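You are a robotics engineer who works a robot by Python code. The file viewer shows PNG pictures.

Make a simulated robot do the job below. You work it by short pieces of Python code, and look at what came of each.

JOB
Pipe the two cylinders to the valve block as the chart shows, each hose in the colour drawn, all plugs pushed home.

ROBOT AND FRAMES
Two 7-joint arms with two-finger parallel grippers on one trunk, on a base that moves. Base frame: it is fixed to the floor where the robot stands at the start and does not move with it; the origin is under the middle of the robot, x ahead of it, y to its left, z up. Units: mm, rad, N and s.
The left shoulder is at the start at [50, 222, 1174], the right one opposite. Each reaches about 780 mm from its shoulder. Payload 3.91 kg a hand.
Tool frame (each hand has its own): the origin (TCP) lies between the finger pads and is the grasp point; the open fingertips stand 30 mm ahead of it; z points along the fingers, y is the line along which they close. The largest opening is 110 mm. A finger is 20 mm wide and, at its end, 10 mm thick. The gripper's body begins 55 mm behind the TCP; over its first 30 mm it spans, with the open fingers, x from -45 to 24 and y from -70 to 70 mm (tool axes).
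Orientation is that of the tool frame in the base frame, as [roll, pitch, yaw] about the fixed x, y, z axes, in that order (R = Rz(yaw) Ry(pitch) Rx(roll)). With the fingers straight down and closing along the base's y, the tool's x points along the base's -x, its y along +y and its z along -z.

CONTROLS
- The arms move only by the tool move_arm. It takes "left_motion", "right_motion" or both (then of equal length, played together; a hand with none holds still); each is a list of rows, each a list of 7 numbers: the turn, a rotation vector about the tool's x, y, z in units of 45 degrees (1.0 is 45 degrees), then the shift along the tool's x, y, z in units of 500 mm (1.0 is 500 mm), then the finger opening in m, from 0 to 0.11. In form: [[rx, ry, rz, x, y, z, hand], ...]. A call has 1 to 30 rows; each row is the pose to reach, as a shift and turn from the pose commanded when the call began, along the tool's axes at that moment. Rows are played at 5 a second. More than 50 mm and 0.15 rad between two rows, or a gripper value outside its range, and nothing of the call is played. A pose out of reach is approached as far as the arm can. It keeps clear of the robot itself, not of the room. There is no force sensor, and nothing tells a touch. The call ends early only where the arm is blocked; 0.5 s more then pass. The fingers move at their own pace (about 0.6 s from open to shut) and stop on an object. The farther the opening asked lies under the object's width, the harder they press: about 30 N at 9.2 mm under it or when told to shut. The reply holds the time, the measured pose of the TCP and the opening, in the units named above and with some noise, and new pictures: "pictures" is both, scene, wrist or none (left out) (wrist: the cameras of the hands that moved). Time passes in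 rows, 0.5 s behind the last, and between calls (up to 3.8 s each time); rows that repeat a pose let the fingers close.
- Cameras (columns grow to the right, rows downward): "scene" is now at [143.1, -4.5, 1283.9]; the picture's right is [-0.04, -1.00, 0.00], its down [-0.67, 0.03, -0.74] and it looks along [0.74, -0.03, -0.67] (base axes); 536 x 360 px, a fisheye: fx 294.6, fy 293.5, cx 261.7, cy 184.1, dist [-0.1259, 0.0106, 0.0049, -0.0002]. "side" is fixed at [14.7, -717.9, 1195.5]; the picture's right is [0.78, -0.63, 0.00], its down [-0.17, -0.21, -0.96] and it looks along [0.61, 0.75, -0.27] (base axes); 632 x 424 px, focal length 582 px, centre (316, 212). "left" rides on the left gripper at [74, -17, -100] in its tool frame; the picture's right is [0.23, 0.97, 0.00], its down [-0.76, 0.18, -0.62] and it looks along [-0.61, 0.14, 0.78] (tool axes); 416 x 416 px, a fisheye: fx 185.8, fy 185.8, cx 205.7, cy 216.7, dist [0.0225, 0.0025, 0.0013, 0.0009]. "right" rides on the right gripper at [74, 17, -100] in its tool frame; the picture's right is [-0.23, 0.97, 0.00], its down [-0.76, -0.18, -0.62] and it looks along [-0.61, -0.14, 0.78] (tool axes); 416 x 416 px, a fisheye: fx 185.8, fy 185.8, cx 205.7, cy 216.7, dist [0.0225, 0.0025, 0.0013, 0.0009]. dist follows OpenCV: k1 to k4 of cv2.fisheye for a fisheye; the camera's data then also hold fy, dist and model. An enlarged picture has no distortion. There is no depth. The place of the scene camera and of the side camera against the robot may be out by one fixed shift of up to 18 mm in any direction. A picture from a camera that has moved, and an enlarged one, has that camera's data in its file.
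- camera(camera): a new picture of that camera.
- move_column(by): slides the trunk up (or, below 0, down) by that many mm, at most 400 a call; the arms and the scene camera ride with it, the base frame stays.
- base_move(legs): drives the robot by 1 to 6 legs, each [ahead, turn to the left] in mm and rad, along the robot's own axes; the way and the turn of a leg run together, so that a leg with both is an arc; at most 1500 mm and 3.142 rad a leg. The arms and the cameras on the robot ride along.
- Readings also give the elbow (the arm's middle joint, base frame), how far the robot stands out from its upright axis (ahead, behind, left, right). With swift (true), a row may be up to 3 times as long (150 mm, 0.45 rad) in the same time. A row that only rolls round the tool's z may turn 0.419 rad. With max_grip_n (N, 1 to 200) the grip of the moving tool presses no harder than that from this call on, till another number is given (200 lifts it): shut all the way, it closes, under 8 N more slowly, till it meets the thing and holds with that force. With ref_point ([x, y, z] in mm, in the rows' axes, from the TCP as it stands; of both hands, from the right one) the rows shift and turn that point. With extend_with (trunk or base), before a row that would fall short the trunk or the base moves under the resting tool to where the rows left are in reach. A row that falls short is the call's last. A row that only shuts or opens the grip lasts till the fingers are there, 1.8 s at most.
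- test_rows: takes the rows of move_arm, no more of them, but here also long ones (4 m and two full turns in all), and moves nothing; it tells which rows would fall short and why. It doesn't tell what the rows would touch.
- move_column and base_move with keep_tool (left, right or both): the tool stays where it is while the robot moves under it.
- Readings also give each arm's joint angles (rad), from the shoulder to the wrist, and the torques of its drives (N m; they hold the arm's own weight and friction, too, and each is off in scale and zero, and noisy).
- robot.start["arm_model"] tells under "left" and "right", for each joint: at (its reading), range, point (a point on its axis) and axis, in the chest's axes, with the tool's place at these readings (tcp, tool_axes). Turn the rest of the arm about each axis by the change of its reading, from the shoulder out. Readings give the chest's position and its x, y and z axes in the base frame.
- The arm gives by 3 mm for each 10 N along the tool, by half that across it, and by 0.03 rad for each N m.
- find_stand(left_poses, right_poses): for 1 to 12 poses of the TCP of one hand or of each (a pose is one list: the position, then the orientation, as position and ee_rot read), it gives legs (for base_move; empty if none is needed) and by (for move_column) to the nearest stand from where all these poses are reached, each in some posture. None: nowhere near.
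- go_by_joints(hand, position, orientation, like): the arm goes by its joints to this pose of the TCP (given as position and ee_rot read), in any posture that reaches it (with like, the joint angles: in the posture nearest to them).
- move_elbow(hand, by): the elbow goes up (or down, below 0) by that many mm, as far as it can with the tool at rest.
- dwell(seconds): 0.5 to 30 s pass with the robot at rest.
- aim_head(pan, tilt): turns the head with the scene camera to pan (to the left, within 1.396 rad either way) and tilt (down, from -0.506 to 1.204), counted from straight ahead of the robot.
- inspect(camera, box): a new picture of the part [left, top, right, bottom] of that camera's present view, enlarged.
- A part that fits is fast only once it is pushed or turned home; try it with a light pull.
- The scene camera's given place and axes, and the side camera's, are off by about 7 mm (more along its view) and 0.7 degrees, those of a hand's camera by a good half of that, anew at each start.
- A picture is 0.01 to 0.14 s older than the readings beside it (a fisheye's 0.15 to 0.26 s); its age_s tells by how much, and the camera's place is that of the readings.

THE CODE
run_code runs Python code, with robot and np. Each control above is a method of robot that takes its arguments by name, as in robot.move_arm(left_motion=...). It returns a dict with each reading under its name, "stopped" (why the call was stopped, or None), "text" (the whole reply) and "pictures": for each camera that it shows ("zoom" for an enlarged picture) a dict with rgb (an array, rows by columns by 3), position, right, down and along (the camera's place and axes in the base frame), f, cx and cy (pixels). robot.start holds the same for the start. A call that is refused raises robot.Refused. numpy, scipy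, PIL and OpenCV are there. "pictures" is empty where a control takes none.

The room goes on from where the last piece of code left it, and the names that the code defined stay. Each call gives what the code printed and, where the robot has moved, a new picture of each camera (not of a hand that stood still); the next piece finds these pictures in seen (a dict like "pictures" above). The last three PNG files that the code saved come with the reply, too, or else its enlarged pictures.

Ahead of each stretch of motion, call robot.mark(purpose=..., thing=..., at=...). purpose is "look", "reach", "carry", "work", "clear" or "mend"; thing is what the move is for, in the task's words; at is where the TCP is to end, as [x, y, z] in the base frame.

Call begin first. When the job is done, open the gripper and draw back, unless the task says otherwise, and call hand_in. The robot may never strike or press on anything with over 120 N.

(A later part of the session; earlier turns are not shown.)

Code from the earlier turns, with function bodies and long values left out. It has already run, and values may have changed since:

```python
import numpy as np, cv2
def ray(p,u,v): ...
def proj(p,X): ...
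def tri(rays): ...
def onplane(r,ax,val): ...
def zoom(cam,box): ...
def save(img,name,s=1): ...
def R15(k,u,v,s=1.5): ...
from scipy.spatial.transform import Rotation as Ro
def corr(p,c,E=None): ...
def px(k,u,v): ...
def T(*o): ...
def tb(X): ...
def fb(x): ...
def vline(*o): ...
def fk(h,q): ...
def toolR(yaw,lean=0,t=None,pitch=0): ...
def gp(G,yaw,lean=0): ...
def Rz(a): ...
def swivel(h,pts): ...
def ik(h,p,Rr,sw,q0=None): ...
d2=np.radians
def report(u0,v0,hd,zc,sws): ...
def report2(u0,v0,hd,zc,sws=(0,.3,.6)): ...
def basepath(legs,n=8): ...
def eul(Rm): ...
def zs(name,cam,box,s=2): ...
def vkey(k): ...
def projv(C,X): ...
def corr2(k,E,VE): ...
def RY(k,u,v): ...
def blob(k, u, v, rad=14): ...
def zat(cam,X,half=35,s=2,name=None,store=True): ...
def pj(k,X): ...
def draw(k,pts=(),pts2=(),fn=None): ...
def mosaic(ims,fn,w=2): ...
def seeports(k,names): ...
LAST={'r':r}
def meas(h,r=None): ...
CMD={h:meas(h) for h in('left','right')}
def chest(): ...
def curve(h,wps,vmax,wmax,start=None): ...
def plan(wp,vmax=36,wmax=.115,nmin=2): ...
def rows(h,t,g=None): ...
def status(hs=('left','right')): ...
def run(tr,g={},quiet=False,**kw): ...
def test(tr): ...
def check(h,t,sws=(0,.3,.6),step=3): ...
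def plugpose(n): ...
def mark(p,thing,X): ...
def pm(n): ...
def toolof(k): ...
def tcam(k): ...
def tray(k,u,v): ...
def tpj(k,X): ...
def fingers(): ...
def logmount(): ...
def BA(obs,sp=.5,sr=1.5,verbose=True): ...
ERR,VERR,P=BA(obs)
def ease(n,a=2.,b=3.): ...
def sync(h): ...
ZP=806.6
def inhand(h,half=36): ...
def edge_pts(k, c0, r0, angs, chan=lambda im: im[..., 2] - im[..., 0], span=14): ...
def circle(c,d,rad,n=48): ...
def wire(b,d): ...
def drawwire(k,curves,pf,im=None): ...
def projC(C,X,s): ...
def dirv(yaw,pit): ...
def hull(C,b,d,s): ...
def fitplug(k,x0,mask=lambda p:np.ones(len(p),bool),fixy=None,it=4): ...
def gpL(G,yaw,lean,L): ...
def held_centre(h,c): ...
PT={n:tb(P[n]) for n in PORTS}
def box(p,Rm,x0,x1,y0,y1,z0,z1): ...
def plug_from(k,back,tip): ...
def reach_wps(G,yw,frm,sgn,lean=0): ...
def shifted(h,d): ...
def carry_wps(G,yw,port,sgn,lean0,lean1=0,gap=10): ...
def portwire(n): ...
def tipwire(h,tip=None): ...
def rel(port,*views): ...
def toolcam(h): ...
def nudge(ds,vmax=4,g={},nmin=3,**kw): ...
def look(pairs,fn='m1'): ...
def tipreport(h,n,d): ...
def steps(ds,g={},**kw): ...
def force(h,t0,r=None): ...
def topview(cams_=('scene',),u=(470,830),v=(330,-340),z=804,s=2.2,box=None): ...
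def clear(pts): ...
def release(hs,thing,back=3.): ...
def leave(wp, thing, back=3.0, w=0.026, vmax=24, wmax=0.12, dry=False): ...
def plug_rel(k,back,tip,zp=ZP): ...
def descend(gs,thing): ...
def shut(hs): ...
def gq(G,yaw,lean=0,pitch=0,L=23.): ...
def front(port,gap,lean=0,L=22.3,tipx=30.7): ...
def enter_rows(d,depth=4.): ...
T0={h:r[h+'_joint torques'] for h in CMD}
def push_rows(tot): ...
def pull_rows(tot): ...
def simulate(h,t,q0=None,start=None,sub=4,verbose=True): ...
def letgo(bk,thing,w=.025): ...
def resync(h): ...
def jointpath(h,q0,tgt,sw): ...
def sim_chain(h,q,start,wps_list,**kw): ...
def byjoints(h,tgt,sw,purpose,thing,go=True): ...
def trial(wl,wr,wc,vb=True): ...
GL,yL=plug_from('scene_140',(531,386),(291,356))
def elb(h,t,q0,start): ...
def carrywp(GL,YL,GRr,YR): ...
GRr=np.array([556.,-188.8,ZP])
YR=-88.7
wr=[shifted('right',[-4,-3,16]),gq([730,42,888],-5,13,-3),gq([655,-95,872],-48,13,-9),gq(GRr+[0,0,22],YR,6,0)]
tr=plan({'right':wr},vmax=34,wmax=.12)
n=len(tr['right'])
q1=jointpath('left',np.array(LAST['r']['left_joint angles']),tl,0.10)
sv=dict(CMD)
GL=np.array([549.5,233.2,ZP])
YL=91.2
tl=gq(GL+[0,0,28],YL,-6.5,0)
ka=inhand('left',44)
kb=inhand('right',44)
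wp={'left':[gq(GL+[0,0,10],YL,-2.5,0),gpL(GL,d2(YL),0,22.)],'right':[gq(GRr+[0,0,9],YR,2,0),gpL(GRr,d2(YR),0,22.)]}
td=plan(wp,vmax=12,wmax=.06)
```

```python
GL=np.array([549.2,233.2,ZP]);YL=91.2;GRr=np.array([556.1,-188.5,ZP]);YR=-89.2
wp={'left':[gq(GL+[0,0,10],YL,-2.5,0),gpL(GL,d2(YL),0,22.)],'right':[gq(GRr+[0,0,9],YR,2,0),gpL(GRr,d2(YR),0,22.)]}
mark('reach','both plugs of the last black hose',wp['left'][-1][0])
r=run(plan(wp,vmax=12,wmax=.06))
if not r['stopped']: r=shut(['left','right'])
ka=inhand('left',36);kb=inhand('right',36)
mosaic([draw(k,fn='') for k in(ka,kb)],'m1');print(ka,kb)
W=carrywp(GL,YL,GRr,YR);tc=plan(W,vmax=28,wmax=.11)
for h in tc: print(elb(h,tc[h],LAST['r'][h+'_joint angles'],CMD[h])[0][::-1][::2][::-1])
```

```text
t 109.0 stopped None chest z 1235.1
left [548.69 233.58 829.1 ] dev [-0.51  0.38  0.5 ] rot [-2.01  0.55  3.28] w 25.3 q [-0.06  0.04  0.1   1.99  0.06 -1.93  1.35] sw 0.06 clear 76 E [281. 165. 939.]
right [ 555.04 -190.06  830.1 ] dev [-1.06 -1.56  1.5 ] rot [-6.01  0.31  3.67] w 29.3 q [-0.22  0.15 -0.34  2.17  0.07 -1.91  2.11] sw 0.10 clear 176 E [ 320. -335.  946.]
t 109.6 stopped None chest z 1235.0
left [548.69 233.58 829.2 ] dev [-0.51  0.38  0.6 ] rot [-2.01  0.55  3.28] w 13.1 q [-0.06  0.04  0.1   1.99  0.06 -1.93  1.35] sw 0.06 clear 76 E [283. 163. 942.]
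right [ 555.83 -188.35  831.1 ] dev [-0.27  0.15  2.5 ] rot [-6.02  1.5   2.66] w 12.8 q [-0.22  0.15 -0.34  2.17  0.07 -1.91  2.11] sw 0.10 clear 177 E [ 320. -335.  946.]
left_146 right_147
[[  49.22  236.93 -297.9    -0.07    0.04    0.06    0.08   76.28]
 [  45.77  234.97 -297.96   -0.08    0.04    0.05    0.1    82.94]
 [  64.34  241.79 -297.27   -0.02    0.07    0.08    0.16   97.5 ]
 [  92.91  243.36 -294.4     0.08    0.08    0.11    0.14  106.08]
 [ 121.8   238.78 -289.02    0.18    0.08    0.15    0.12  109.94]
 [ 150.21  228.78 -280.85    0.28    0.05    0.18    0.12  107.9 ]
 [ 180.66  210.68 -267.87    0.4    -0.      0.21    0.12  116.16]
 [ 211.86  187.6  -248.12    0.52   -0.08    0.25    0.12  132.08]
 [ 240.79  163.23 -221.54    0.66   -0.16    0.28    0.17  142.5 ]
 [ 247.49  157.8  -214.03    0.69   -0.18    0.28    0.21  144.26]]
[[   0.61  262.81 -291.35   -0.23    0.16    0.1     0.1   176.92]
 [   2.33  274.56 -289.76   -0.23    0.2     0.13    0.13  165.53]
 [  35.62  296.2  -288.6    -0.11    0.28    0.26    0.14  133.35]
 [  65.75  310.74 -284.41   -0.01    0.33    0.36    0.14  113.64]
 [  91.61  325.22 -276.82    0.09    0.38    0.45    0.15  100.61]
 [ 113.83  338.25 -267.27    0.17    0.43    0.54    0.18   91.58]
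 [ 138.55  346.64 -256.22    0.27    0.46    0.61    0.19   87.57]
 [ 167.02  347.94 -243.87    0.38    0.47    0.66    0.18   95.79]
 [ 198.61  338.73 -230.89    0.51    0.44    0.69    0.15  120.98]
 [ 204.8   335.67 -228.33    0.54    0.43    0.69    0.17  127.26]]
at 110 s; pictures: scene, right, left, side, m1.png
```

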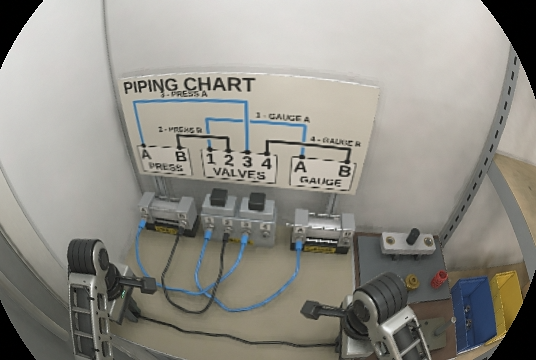

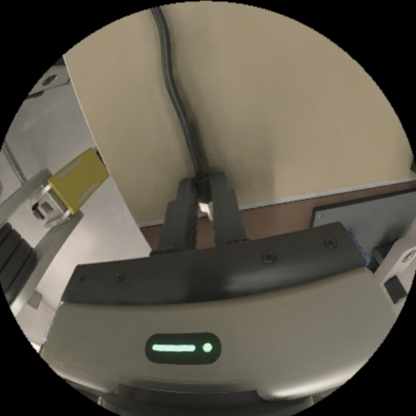

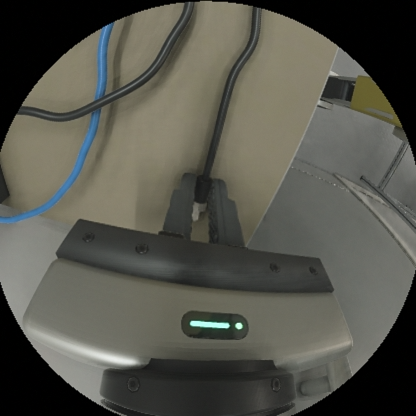

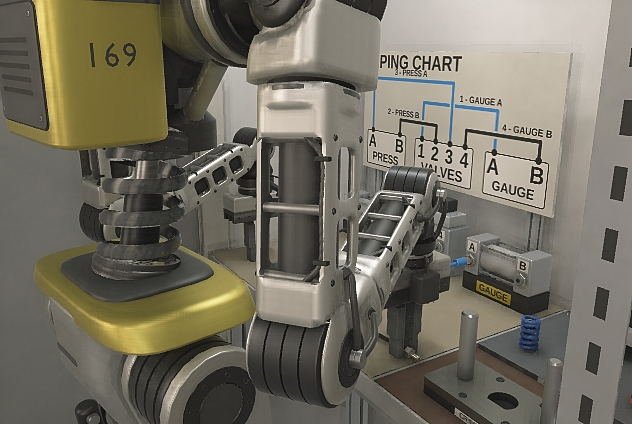

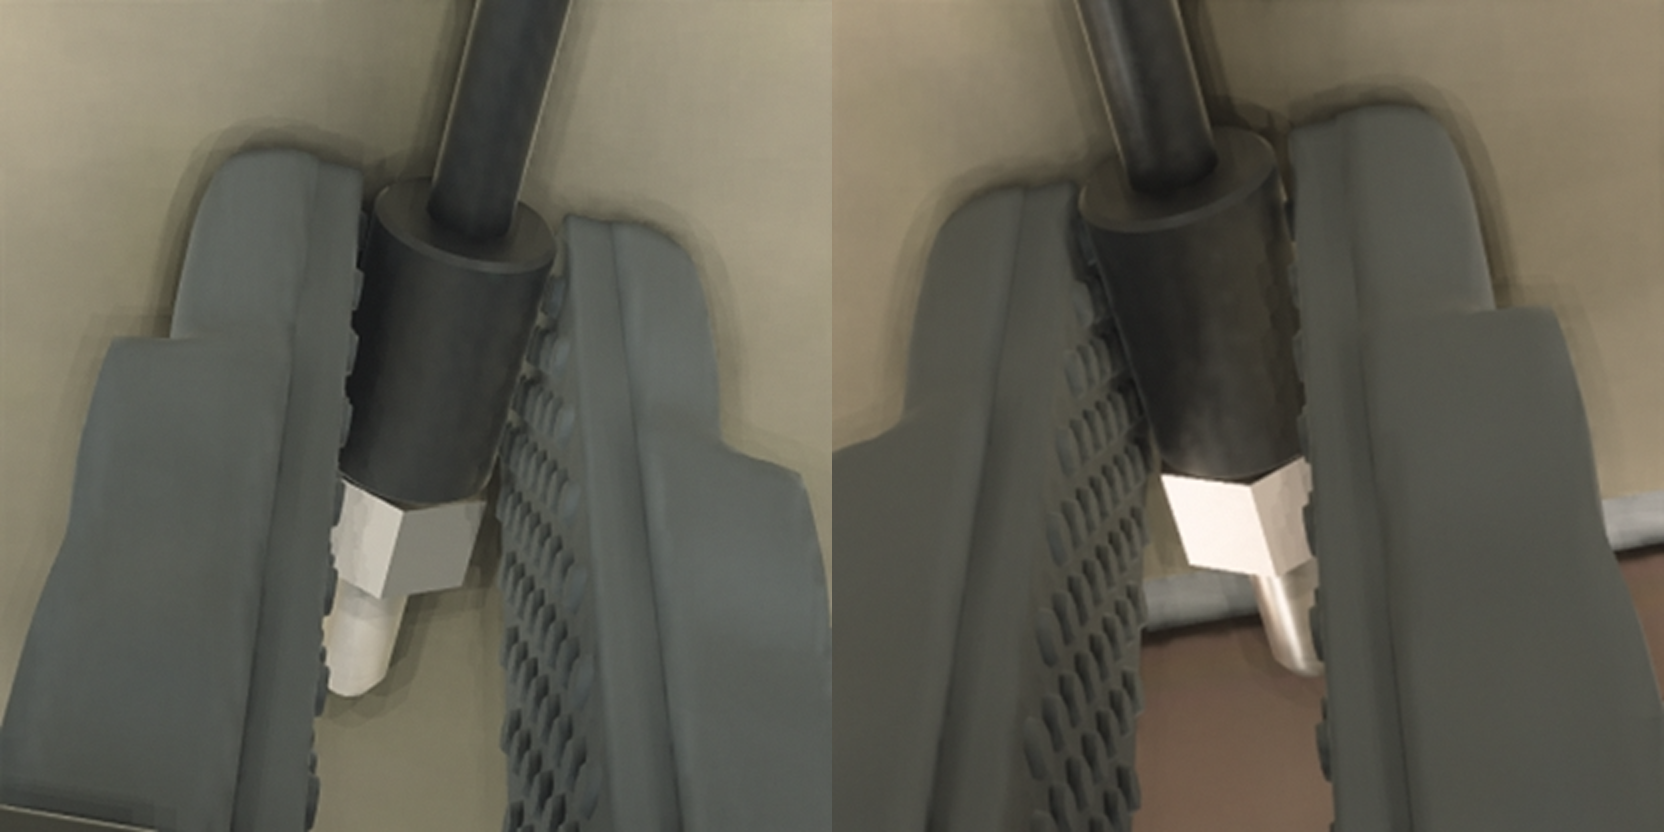

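```python
def carrywp(GL,YL,GRr,YR):
    wl=[gq(GL+[3,-2,20],YL,-4,0),gq([615,185,872],70,-15,-7),gq([672,92,890],36,-12,-13),gq([712,12,882],9,-8,-8),gpL(PT['4']+[-48,1,5],0,d2(-7),22.3),front('4',7,-7)]
    wr=[gq(GRr+[3,0,20],YR,5,0),gq([620,-184,856],-77,14,-4),gq([672,-182,866],-48,10,-9),gq([710,-184,865],-14,2,-7),gpL(PT['GB']+[-48,0,3],d2(-1),0,22.3),front('GB',7,0)]
    return {'left':wl,'right':wr}
W=carrywp(GL,YL,GRr,YR);tc=plan(W,vmax=28,wmax=.11)
for h in tc: print(elb(h,tc[h],LAST['r'][h+'_joint angles'],CMD[h])[0][::-1][::2][::-1])
print([round(float(np.linalg.norm(a[0]-b[0]))) for a,b in zip(tc['left'],tc['right'])])
print([(a[0]+30*a[1][:,2]).round().tolist() for a in tc['left']])
test(tc)
```

```text
[[  45.44  235.04 -297.95   -0.08    0.04    0.05    0.08   76.89]
 [  51.73  237.51 -297.87   -0.06    0.05    0.06    0.13   89.73]
 [  74.25  243.27 -296.53    0.01    0.08    0.09    0.16  100.49]
 [  98.38  243.3  -293.55    0.1     0.09    0.12    0.15  106.91]
 [ 122.6   239.18 -288.79    0.18    0.08    0.15    0.15  109.66]
 [ 147.23  230.96 -281.83    0.27    0.06    0.18    0.16  107.26]
 [ 176.05  215.03 -270.22    0.38    0.01    0.21    0.17  112.74]
 [ 206.49  195.16 -252.46    0.5    -0.06    0.23    0.17  127.03]
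 [ 236.62  173.07 -227.42    0.63   -0.13    0.25    0.2   137.78]
 [ 242.94  168.98 -221.13    0.66   -0.14    0.25    0.24  139.16]]
[[  -3.6   266.19 -290.12   -0.25    0.17    0.09    0.11  175.65]
 [  34.1   281.21 -291.96   -0.12    0.23    0.2     0.14  148.19]
 [  69.41  293.49 -288.99    0.      0.27    0.3     0.12  130.7 ]
 [  95.91  306.59 -282.39    0.1     0.32    0.38    0.12  119.7 ]
 [ 116.51  319.02 -274.18    0.17    0.36    0.46    0.14  110.99]
 [ 134.92  329.53 -265.03    0.25    0.4     0.53    0.15  103.79]
 [ 153.92  336.96 -254.96    0.32    0.43    0.59    0.16  100.79]
 [ 175.87  339.65 -243.59    0.42    0.44    0.64    0.14  107.31]
 [ 197.87  336.06 -232.69    0.51    0.43    0.67    0.14  122.61]
 [ 204.06  333.89 -229.71    0.53    0.42    0.68    0.16  128.18]]
[421, 419, 409, 396, 381, 367, 352, 336, 319, 301, 284, 267, 248, 229, 212, 197, 185, 179, 178, 178]
[[550.0, 233.0, 806.0], [554.0, 230.0, 824.0], [566.0, 223.0, 838.0], [584.0, 211.0, 850.0], [603.0, 198.0, 860.0], [618.0, 184.0, 866.0], [630.0, 169.0, 871.0], [640.0, 153.0, 875.0], [650.0, 135.0, 879.0], [660.0, 117.0, 882.0], [670.0, 99.0, 883.0], [680.0, 81.0, 883.0], [689.0, 61.0, 882.0], [697.0, 42.0, 880.0], [706.0, 23.0, 878.0], [715.0, 9.0, 874.0], [722.0, -4.0, 863.0], [731.0, -10.0, 853.0], [739.0, -11.0, 849.0], [741.0, -11.0, 848.0]]
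20 rows: every row is in reach
at 110 s; pictures: scene, side
```

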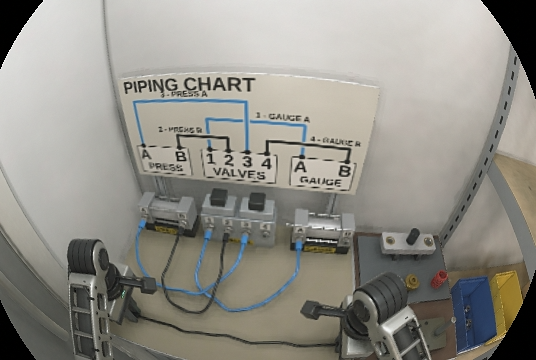

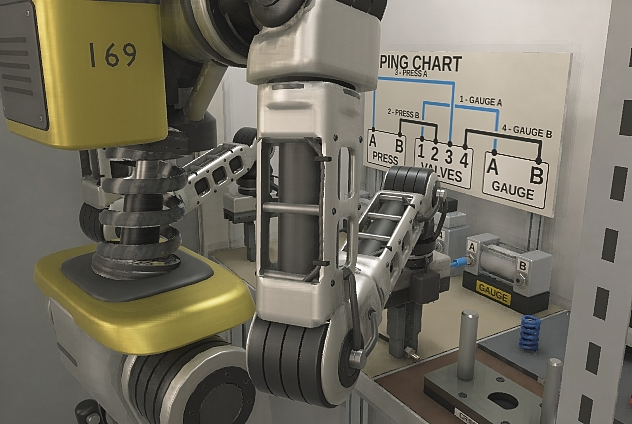

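```python
mark('carry','black hose to valve port 4 and GAUGE B',W['left'][-1][0])
r=run(tc)
ks=look([('left','4'),('right','4'),('right','GB'),('left','GB')])
ks2=look([('side','4'),('side','GB')],'m2')
```

```text
t 114.0 stopped None chest z 1235.5
left [741.23  -6.42 878.4 ] dev [0.27 0.82 0.77] rot [-3.42 -1.   -1.17] w 13.1 q [ 0.66 -0.14 -0.57  1.19  0.36 -1.76  0.45] sw 0.25 clear 139 E [ 483.  130. 1014.]
right [ 741.83 -187.07  879.2 ] dev [ 1.13 -1.56  1.37] rot [ 0.59 -0.   -1.16] w 12.8 q [ 0.53  0.42 -0.59  1.63  0.64 -1.84  0.76] sw 0.68 clear 128 E [ 530. -374. 1007.]
left_148 4 [402.5  492.67]
right_149 4 [311.4  541.02]
right_150 GB [444.42 508.63]
left_151 GB [509.17 541.5 ]
side_152 4 [469.43 264.75]
side_153 GB [468.02 262.77]
at 114 s; pictures: scene, right, left, side, m1.png, m2.png
```

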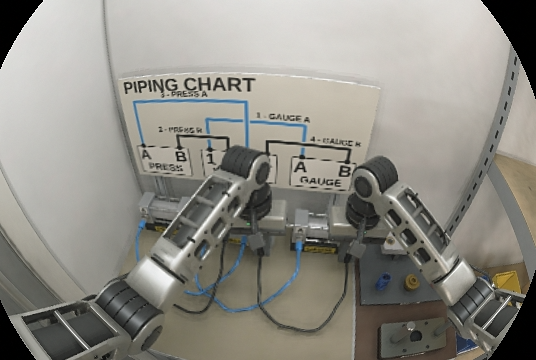

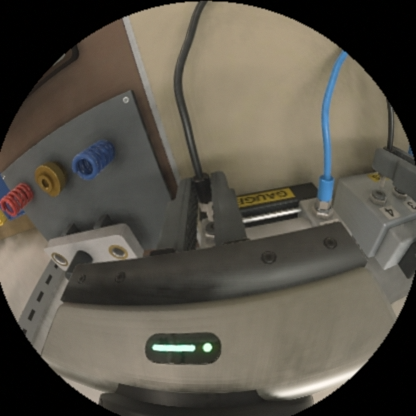

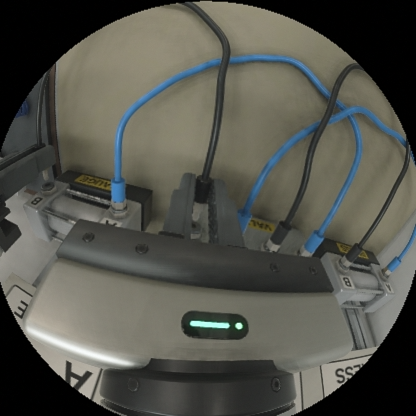

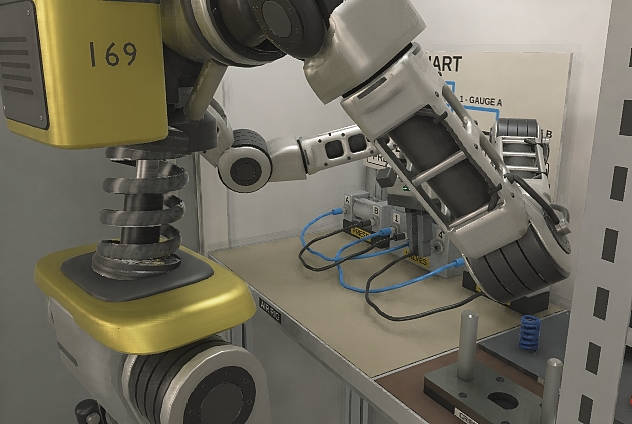

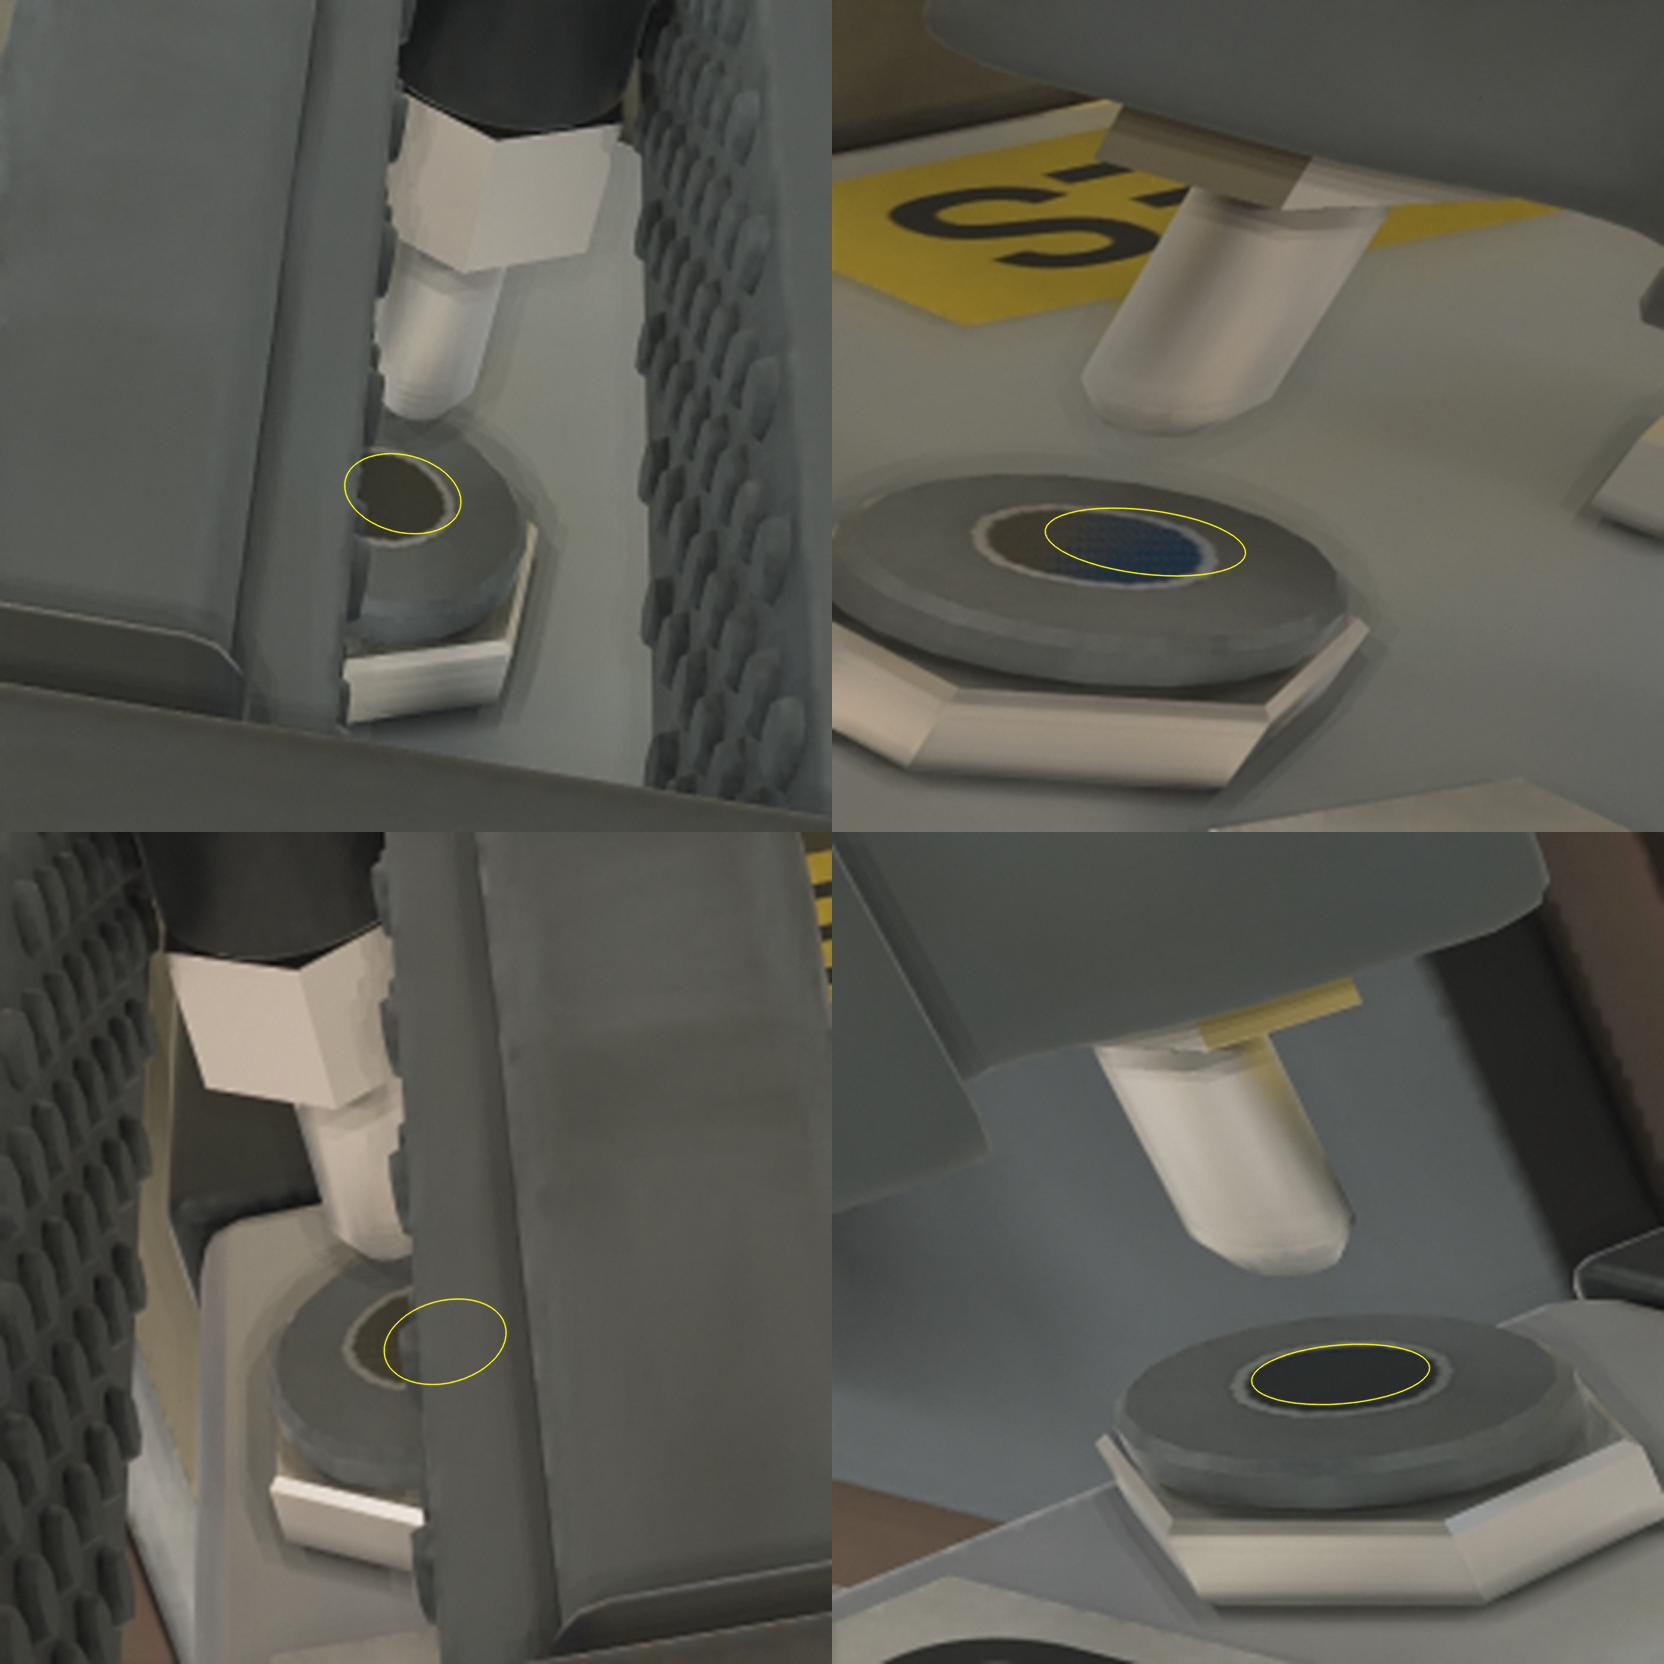

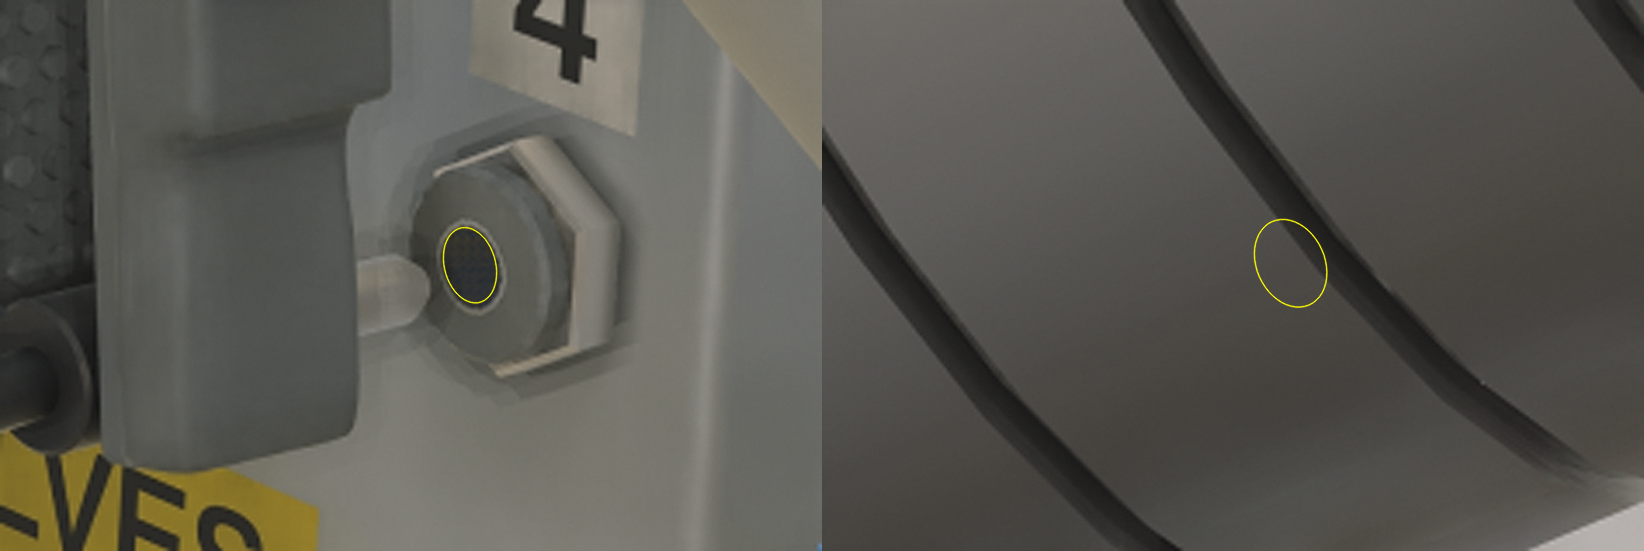

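```python
a=('left_148',(384,497),(418,397));b=('right_149',(263,547),(328,416));s_=('side_152',(471,266),(415,290))
d4=rel('4',a,b,s_);rel('4',a,b);rel('4',a,s_);rel('4',b,s_);tipreport('left','4',d4)
a2=('right_150',(416,506),(394,404));b2=('left_151',(510,547),(455,426))
dG=rel('GB',a2,b2);tipreport('right','GB',dG)
for k,n,d in(('left_148','4',d4),('right_149','4',d4),('side_152','4',d4),('right_150','GB',dG),('left_151','GB',dG)):
    print(k,pj(k,P[n]+fb(d))-pj(k,P[n]),'on axis',pj(k,P[n]+fb([d[0],0,0]))-pj(k,P[n]))
```

```text
4 tip - port [-6.43  0.31 -1.06] [0.1  0.3  0.37]
4 tip - port [-6.64  0.42 -0.99] [0.1 0.1]
4 tip - port [-6.1   0.34 -1.23] [0.19 0.19]
4 tip - port [-7.23 -0.76 -0.42] [0.25 0.25]
left cam dev [ 1.35 -0.5  -0.65] tip in tool (cam) [-30.     0.91  22.51] (reading) [-30.98  -0.16  24.21] (cmd) [-31.27   0.44  23.32]
GB tip - port [-6.87  0.29 -0.04] [0.05 0.05]
right cam dev [ 1.46 -1.23 -1.11] tip in tool (cam) [-29.36   1.61  21.23] (reading) [-29.7    1.87  23.71] (cmd) [-30.83   0.29  22.34]
left_148 [  31.98 -100.09] on axis [ 23.06 -89.46]
right_149 [  60.03 -126.66] on axis [  75.83 -115.45]
side_152 [-60.52  24.04] on axis [-57.21  13.1 ]
right_150 [ -21.9  -101.11] on axis [-27.52 -99.59]
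left_151 [ -54.73 -122.01] on axis [ -61.3  -123.27]
at 114 s; pictures: none, as the robot has not moved
```

```python
d4=np.array([-6.6,.3,-1.0]);dG=np.array([-6.9,.3,0.])
A=PT['4']+d4;p0,R0=CMD['left'];tl=[]
for e,f in zip(enter_rows(d4),[.22,.6,.9,1,1,1]):
    Q=Ro.from_rotvec([d2(7.5)*f,0,0]).as_matrix();tl.append((A+Q@(p0-A)+np.array(e),Q@R0))
trr=[(CMD['right'][0]+np.array(e),CMD['right'][1]) for e in enter_rows(dG)]
print(tl[-1][0],tl[-1][1][:,2])
mark('work','black hose plugs into valve port 4 and GAUGE B',tl[-1][0])
r=run({'left':tl,'right':trr})
for h in('left','right'): T0[h]=r[h+'_joint torques']
ks=look([('left','4'),('right','4'),('right','GB'),('left','GB')])
```

```text
[751.56 -10.58 878.75] [-0.    0.01 -1.  ]
t 115.5 stopped None chest z 1235.5
left [752.12 -11.3  878.1 ] dev [ 0.57 -0.72 -0.65] rot [2.86 3.   1.83] w 13.0 q [ 0.73 -0.2  -0.64  1.06  0.28 -1.77  0.49] sw 0.30 clear 145 E [ 497.  118. 1032.]
right [ 750.68 -186.15  879.5 ] dev [-0.92 -0.34  1.67] rot [-1.6  -2.   -3.17] w 12.8 q [ 0.55  0.41 -0.59  1.59  0.64 -1.84  0.74] sw 0.67 clear 134 E [ 534. -369. 1007.]
left_154 4 [389.77 501.73]
right_155 4 [297.6  544.06]
right_156 GB [445.17 513.82]
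left_157 GB [516.39 543.35]
at 116 s; pictures: scene, right, left, side, m1.png
```

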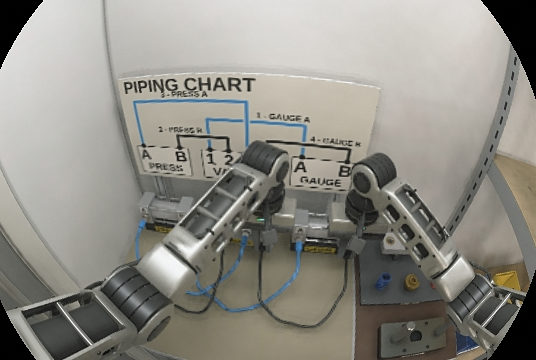

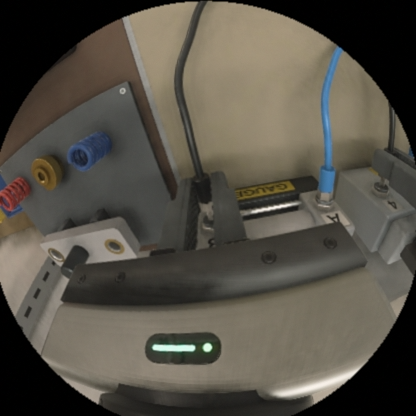

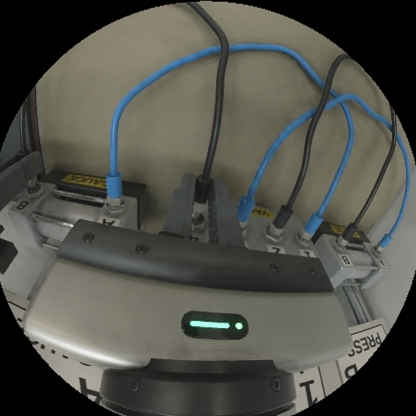

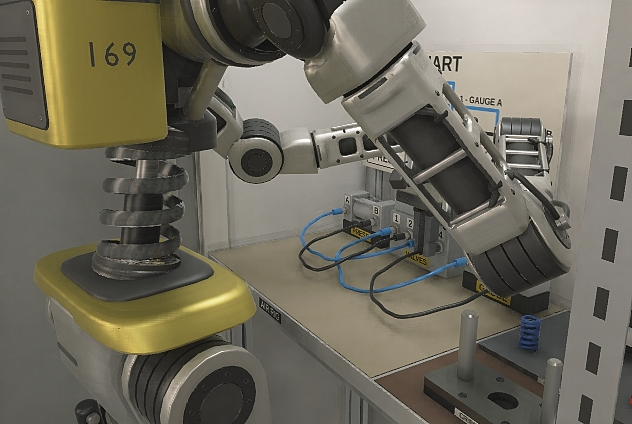

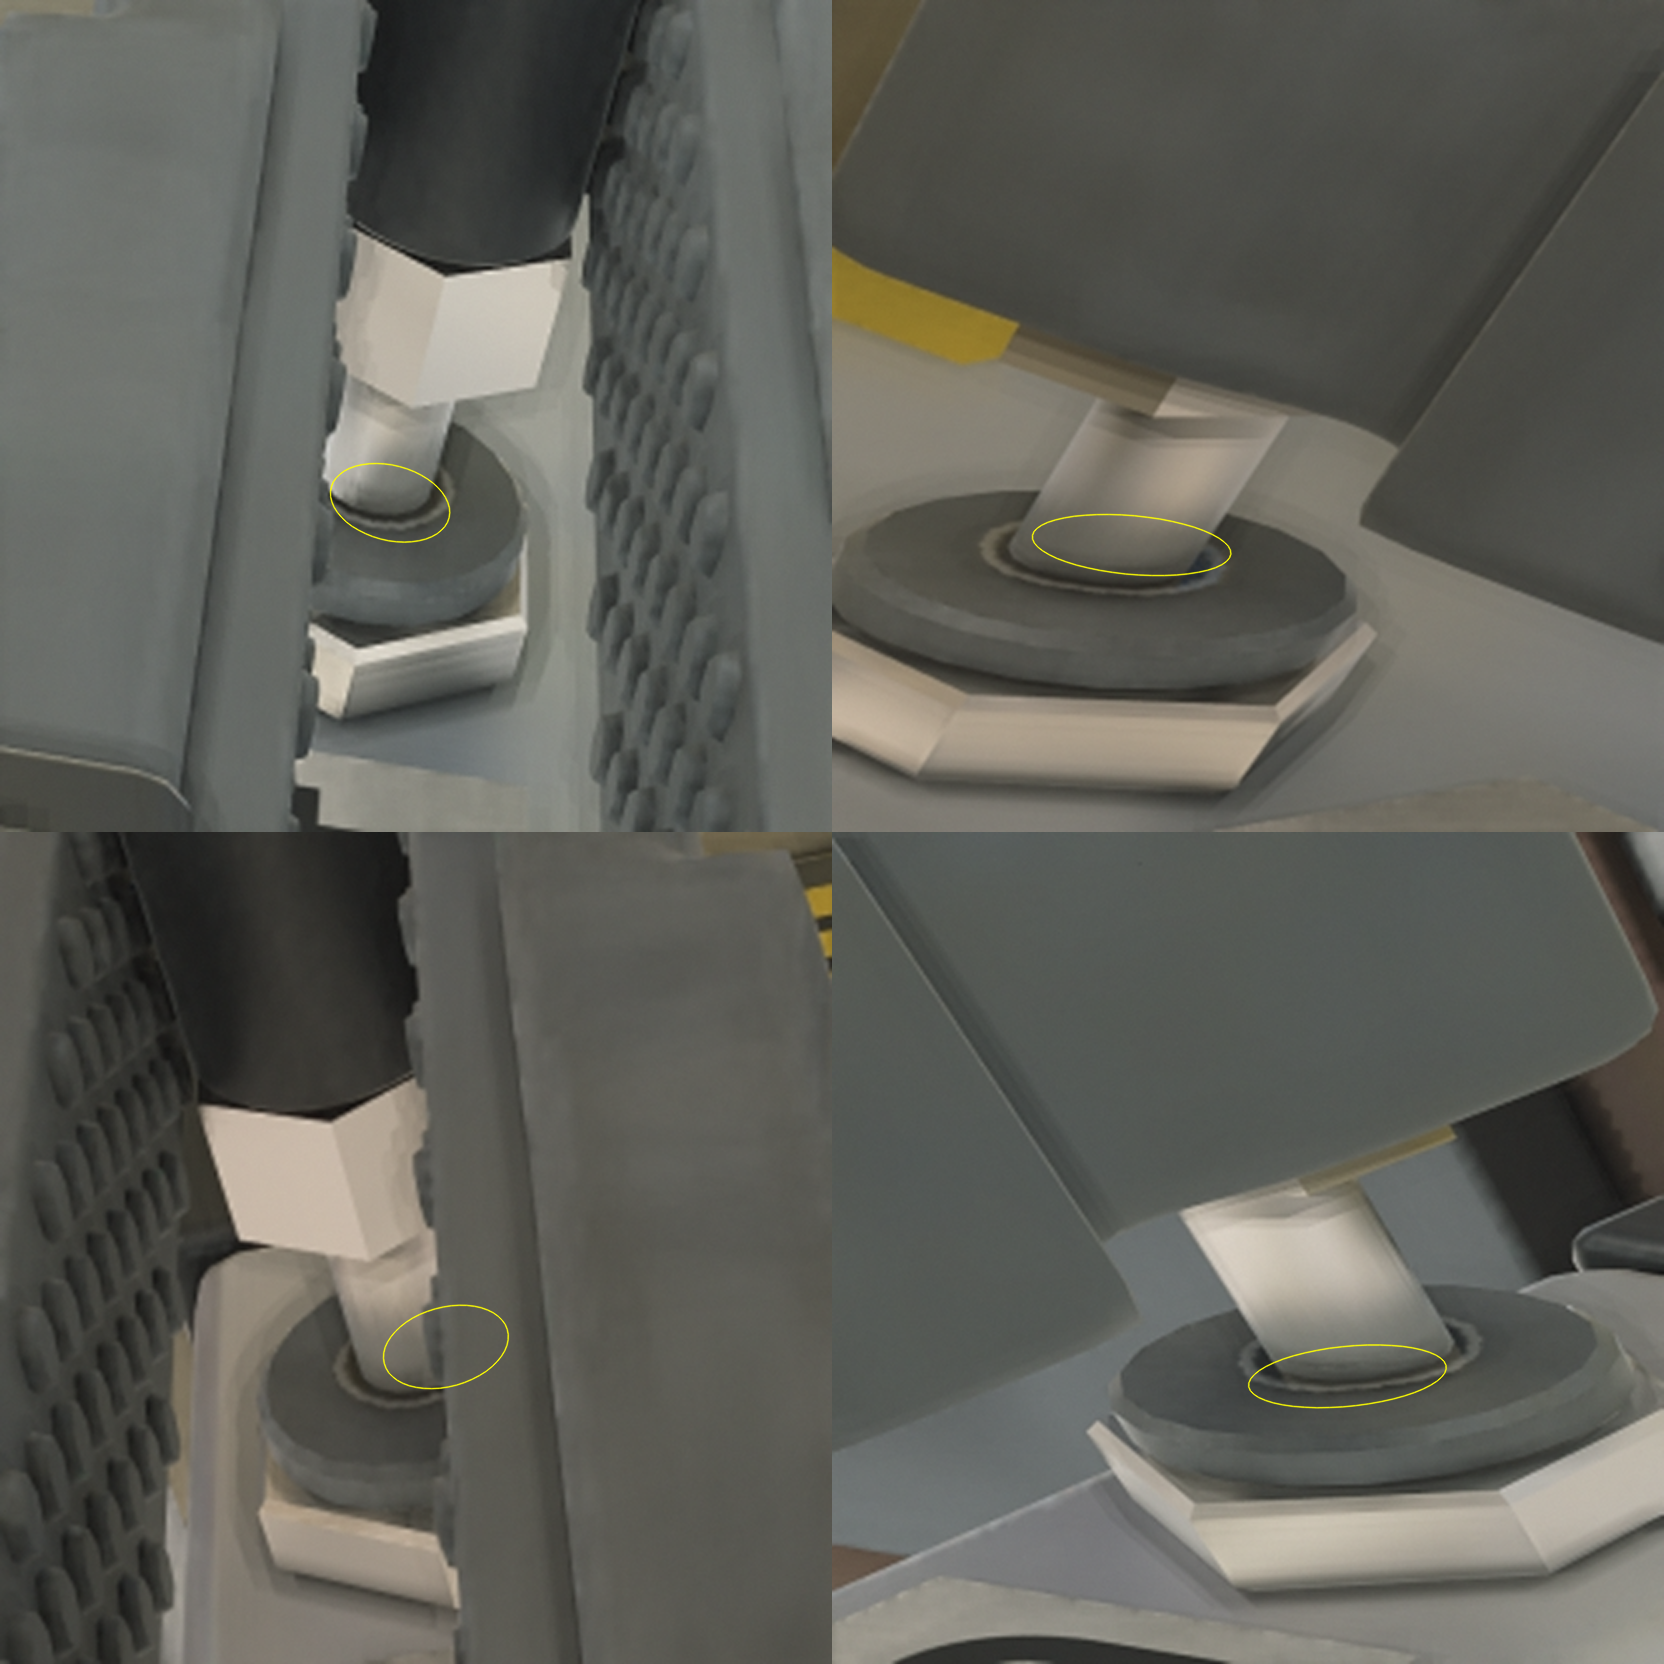

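```python
mark('work','black hose plugs home in valve port 4 and GAUGE B',CMD['left'][0]+[10,0,0])
r=steps({'left':push_rows(19.5),'right':push_rows(19.5)})
for h in('left','right'): print(h,force(h,T0[h]))
ks=look([('left','4'),('right','4'),('right','GB'),('left','GB')])
```

```text
t 117.5 stopped None chest z 1235.2
left [762.49 -11.2  877.9 ] dev [-8.57 -0.62 -0.85] rot [ 3.88 28.   -1.22] w 13.1 q [ 0.8  -0.23 -0.62  0.92  0.3  -1.74  0.46] sw 0.31 clear 149 E [ 510.  109. 1048.]
right [ 761.24 -185.93  880.1 ] dev [-9.86 -0.12  2.27] rot [-6.58 19.   -1.1 ] w 12.8 q [ 0.6   0.39 -0.6   1.5   0.65 -1.83  0.71] sw 0.67 clear 143 E [ 544. -362. 1014.]
left [17.9  -2.32 -4.31]
right [17.05  1.91 -0.28]
left_158 4 [389.39 524.26]
right_159 4 [308.87 553.8 ]
right_160 GB [439.05 518.71]
left_161 GB [502.18 543.9 ]
at 117 s; pictures: scene, right, left, side, m1.png
```

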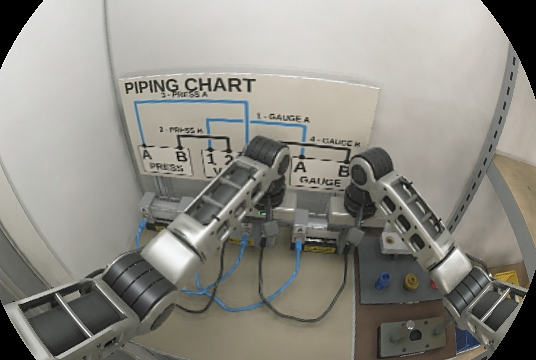

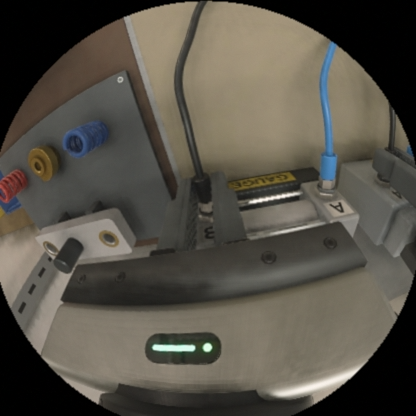

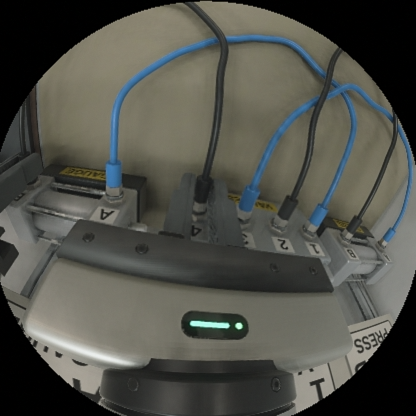

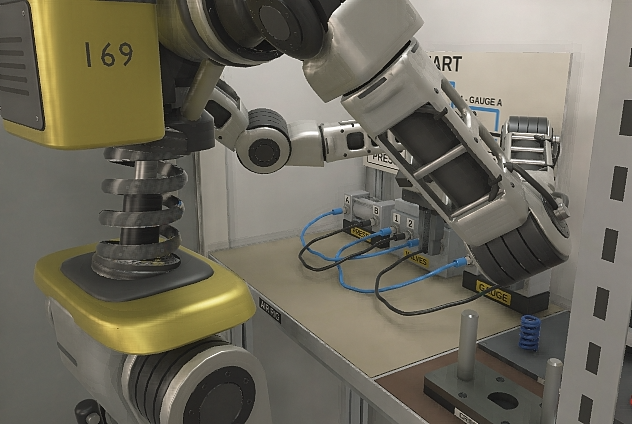

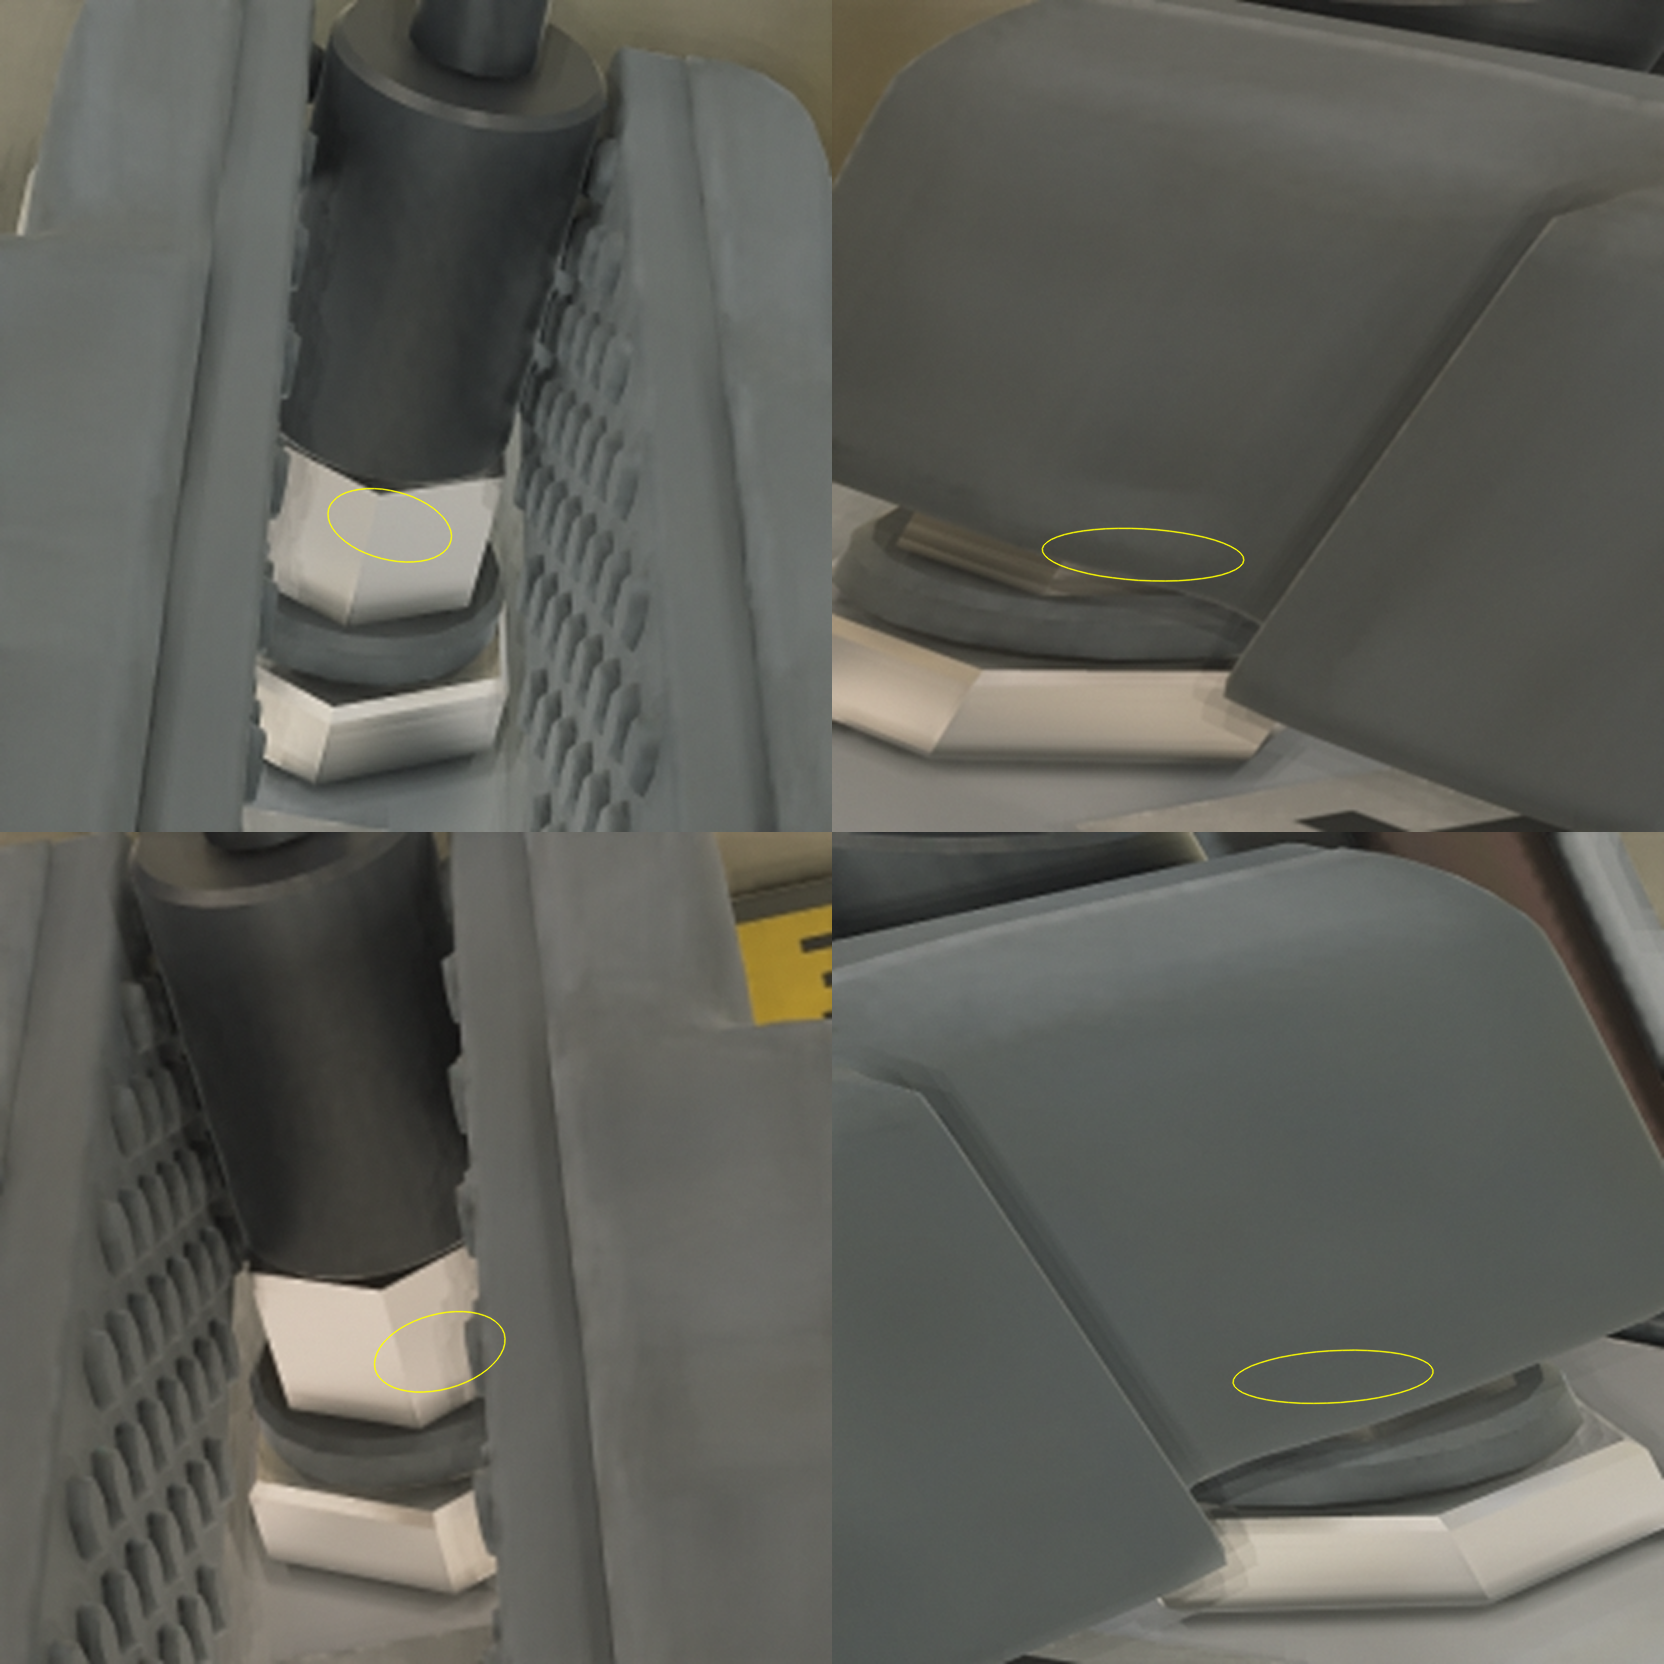

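```python
mark('work','black hose plugs in valve port 4 and GAUGE B (light pull)',CMD['left'][0]+[-12.5,0,0])
r=steps({'left':pull_rows(12.5),'right':pull_rows(13.)})
for h in('left','right'): print(h,force(h,T0[h]))
ks=look([('left','4'),('right','4'),('right','GB'),('left','GB')])
```

```text
t 118.7 stopped None chest z 1235.8
left [760.25 -11.79 878.3 ] dev [ 1.69 -1.2  -0.45] rot [0.87 0.   1.84] w 13.0 q [ 0.76 -0.21 -0.63  1.01  0.29 -1.75  0.48] sw 0.30 clear 145 E [ 502.  112. 1038.]
right [ 760.15 -186.87  877.9 ] dev [ 2.05 -1.06  0.07] rot [-1.61 -4.99 -8.17] w 12.8 q [ 0.58  0.4  -0.59  1.55  0.63 -1.82  0.73] sw 0.67 clear 139 E [ 538. -366. 1013.]
left [-7.16  1.62  3.25]
right [-3.33  0.74 -2.32]
left_162 4 [389.53 505.79]
right_163 4 [311.71 541.65]
right_164 GB [438.73 513.08]
left_165 GB [512.64 544.39]
at 119 s; pictures: scene, side, m1.png
```

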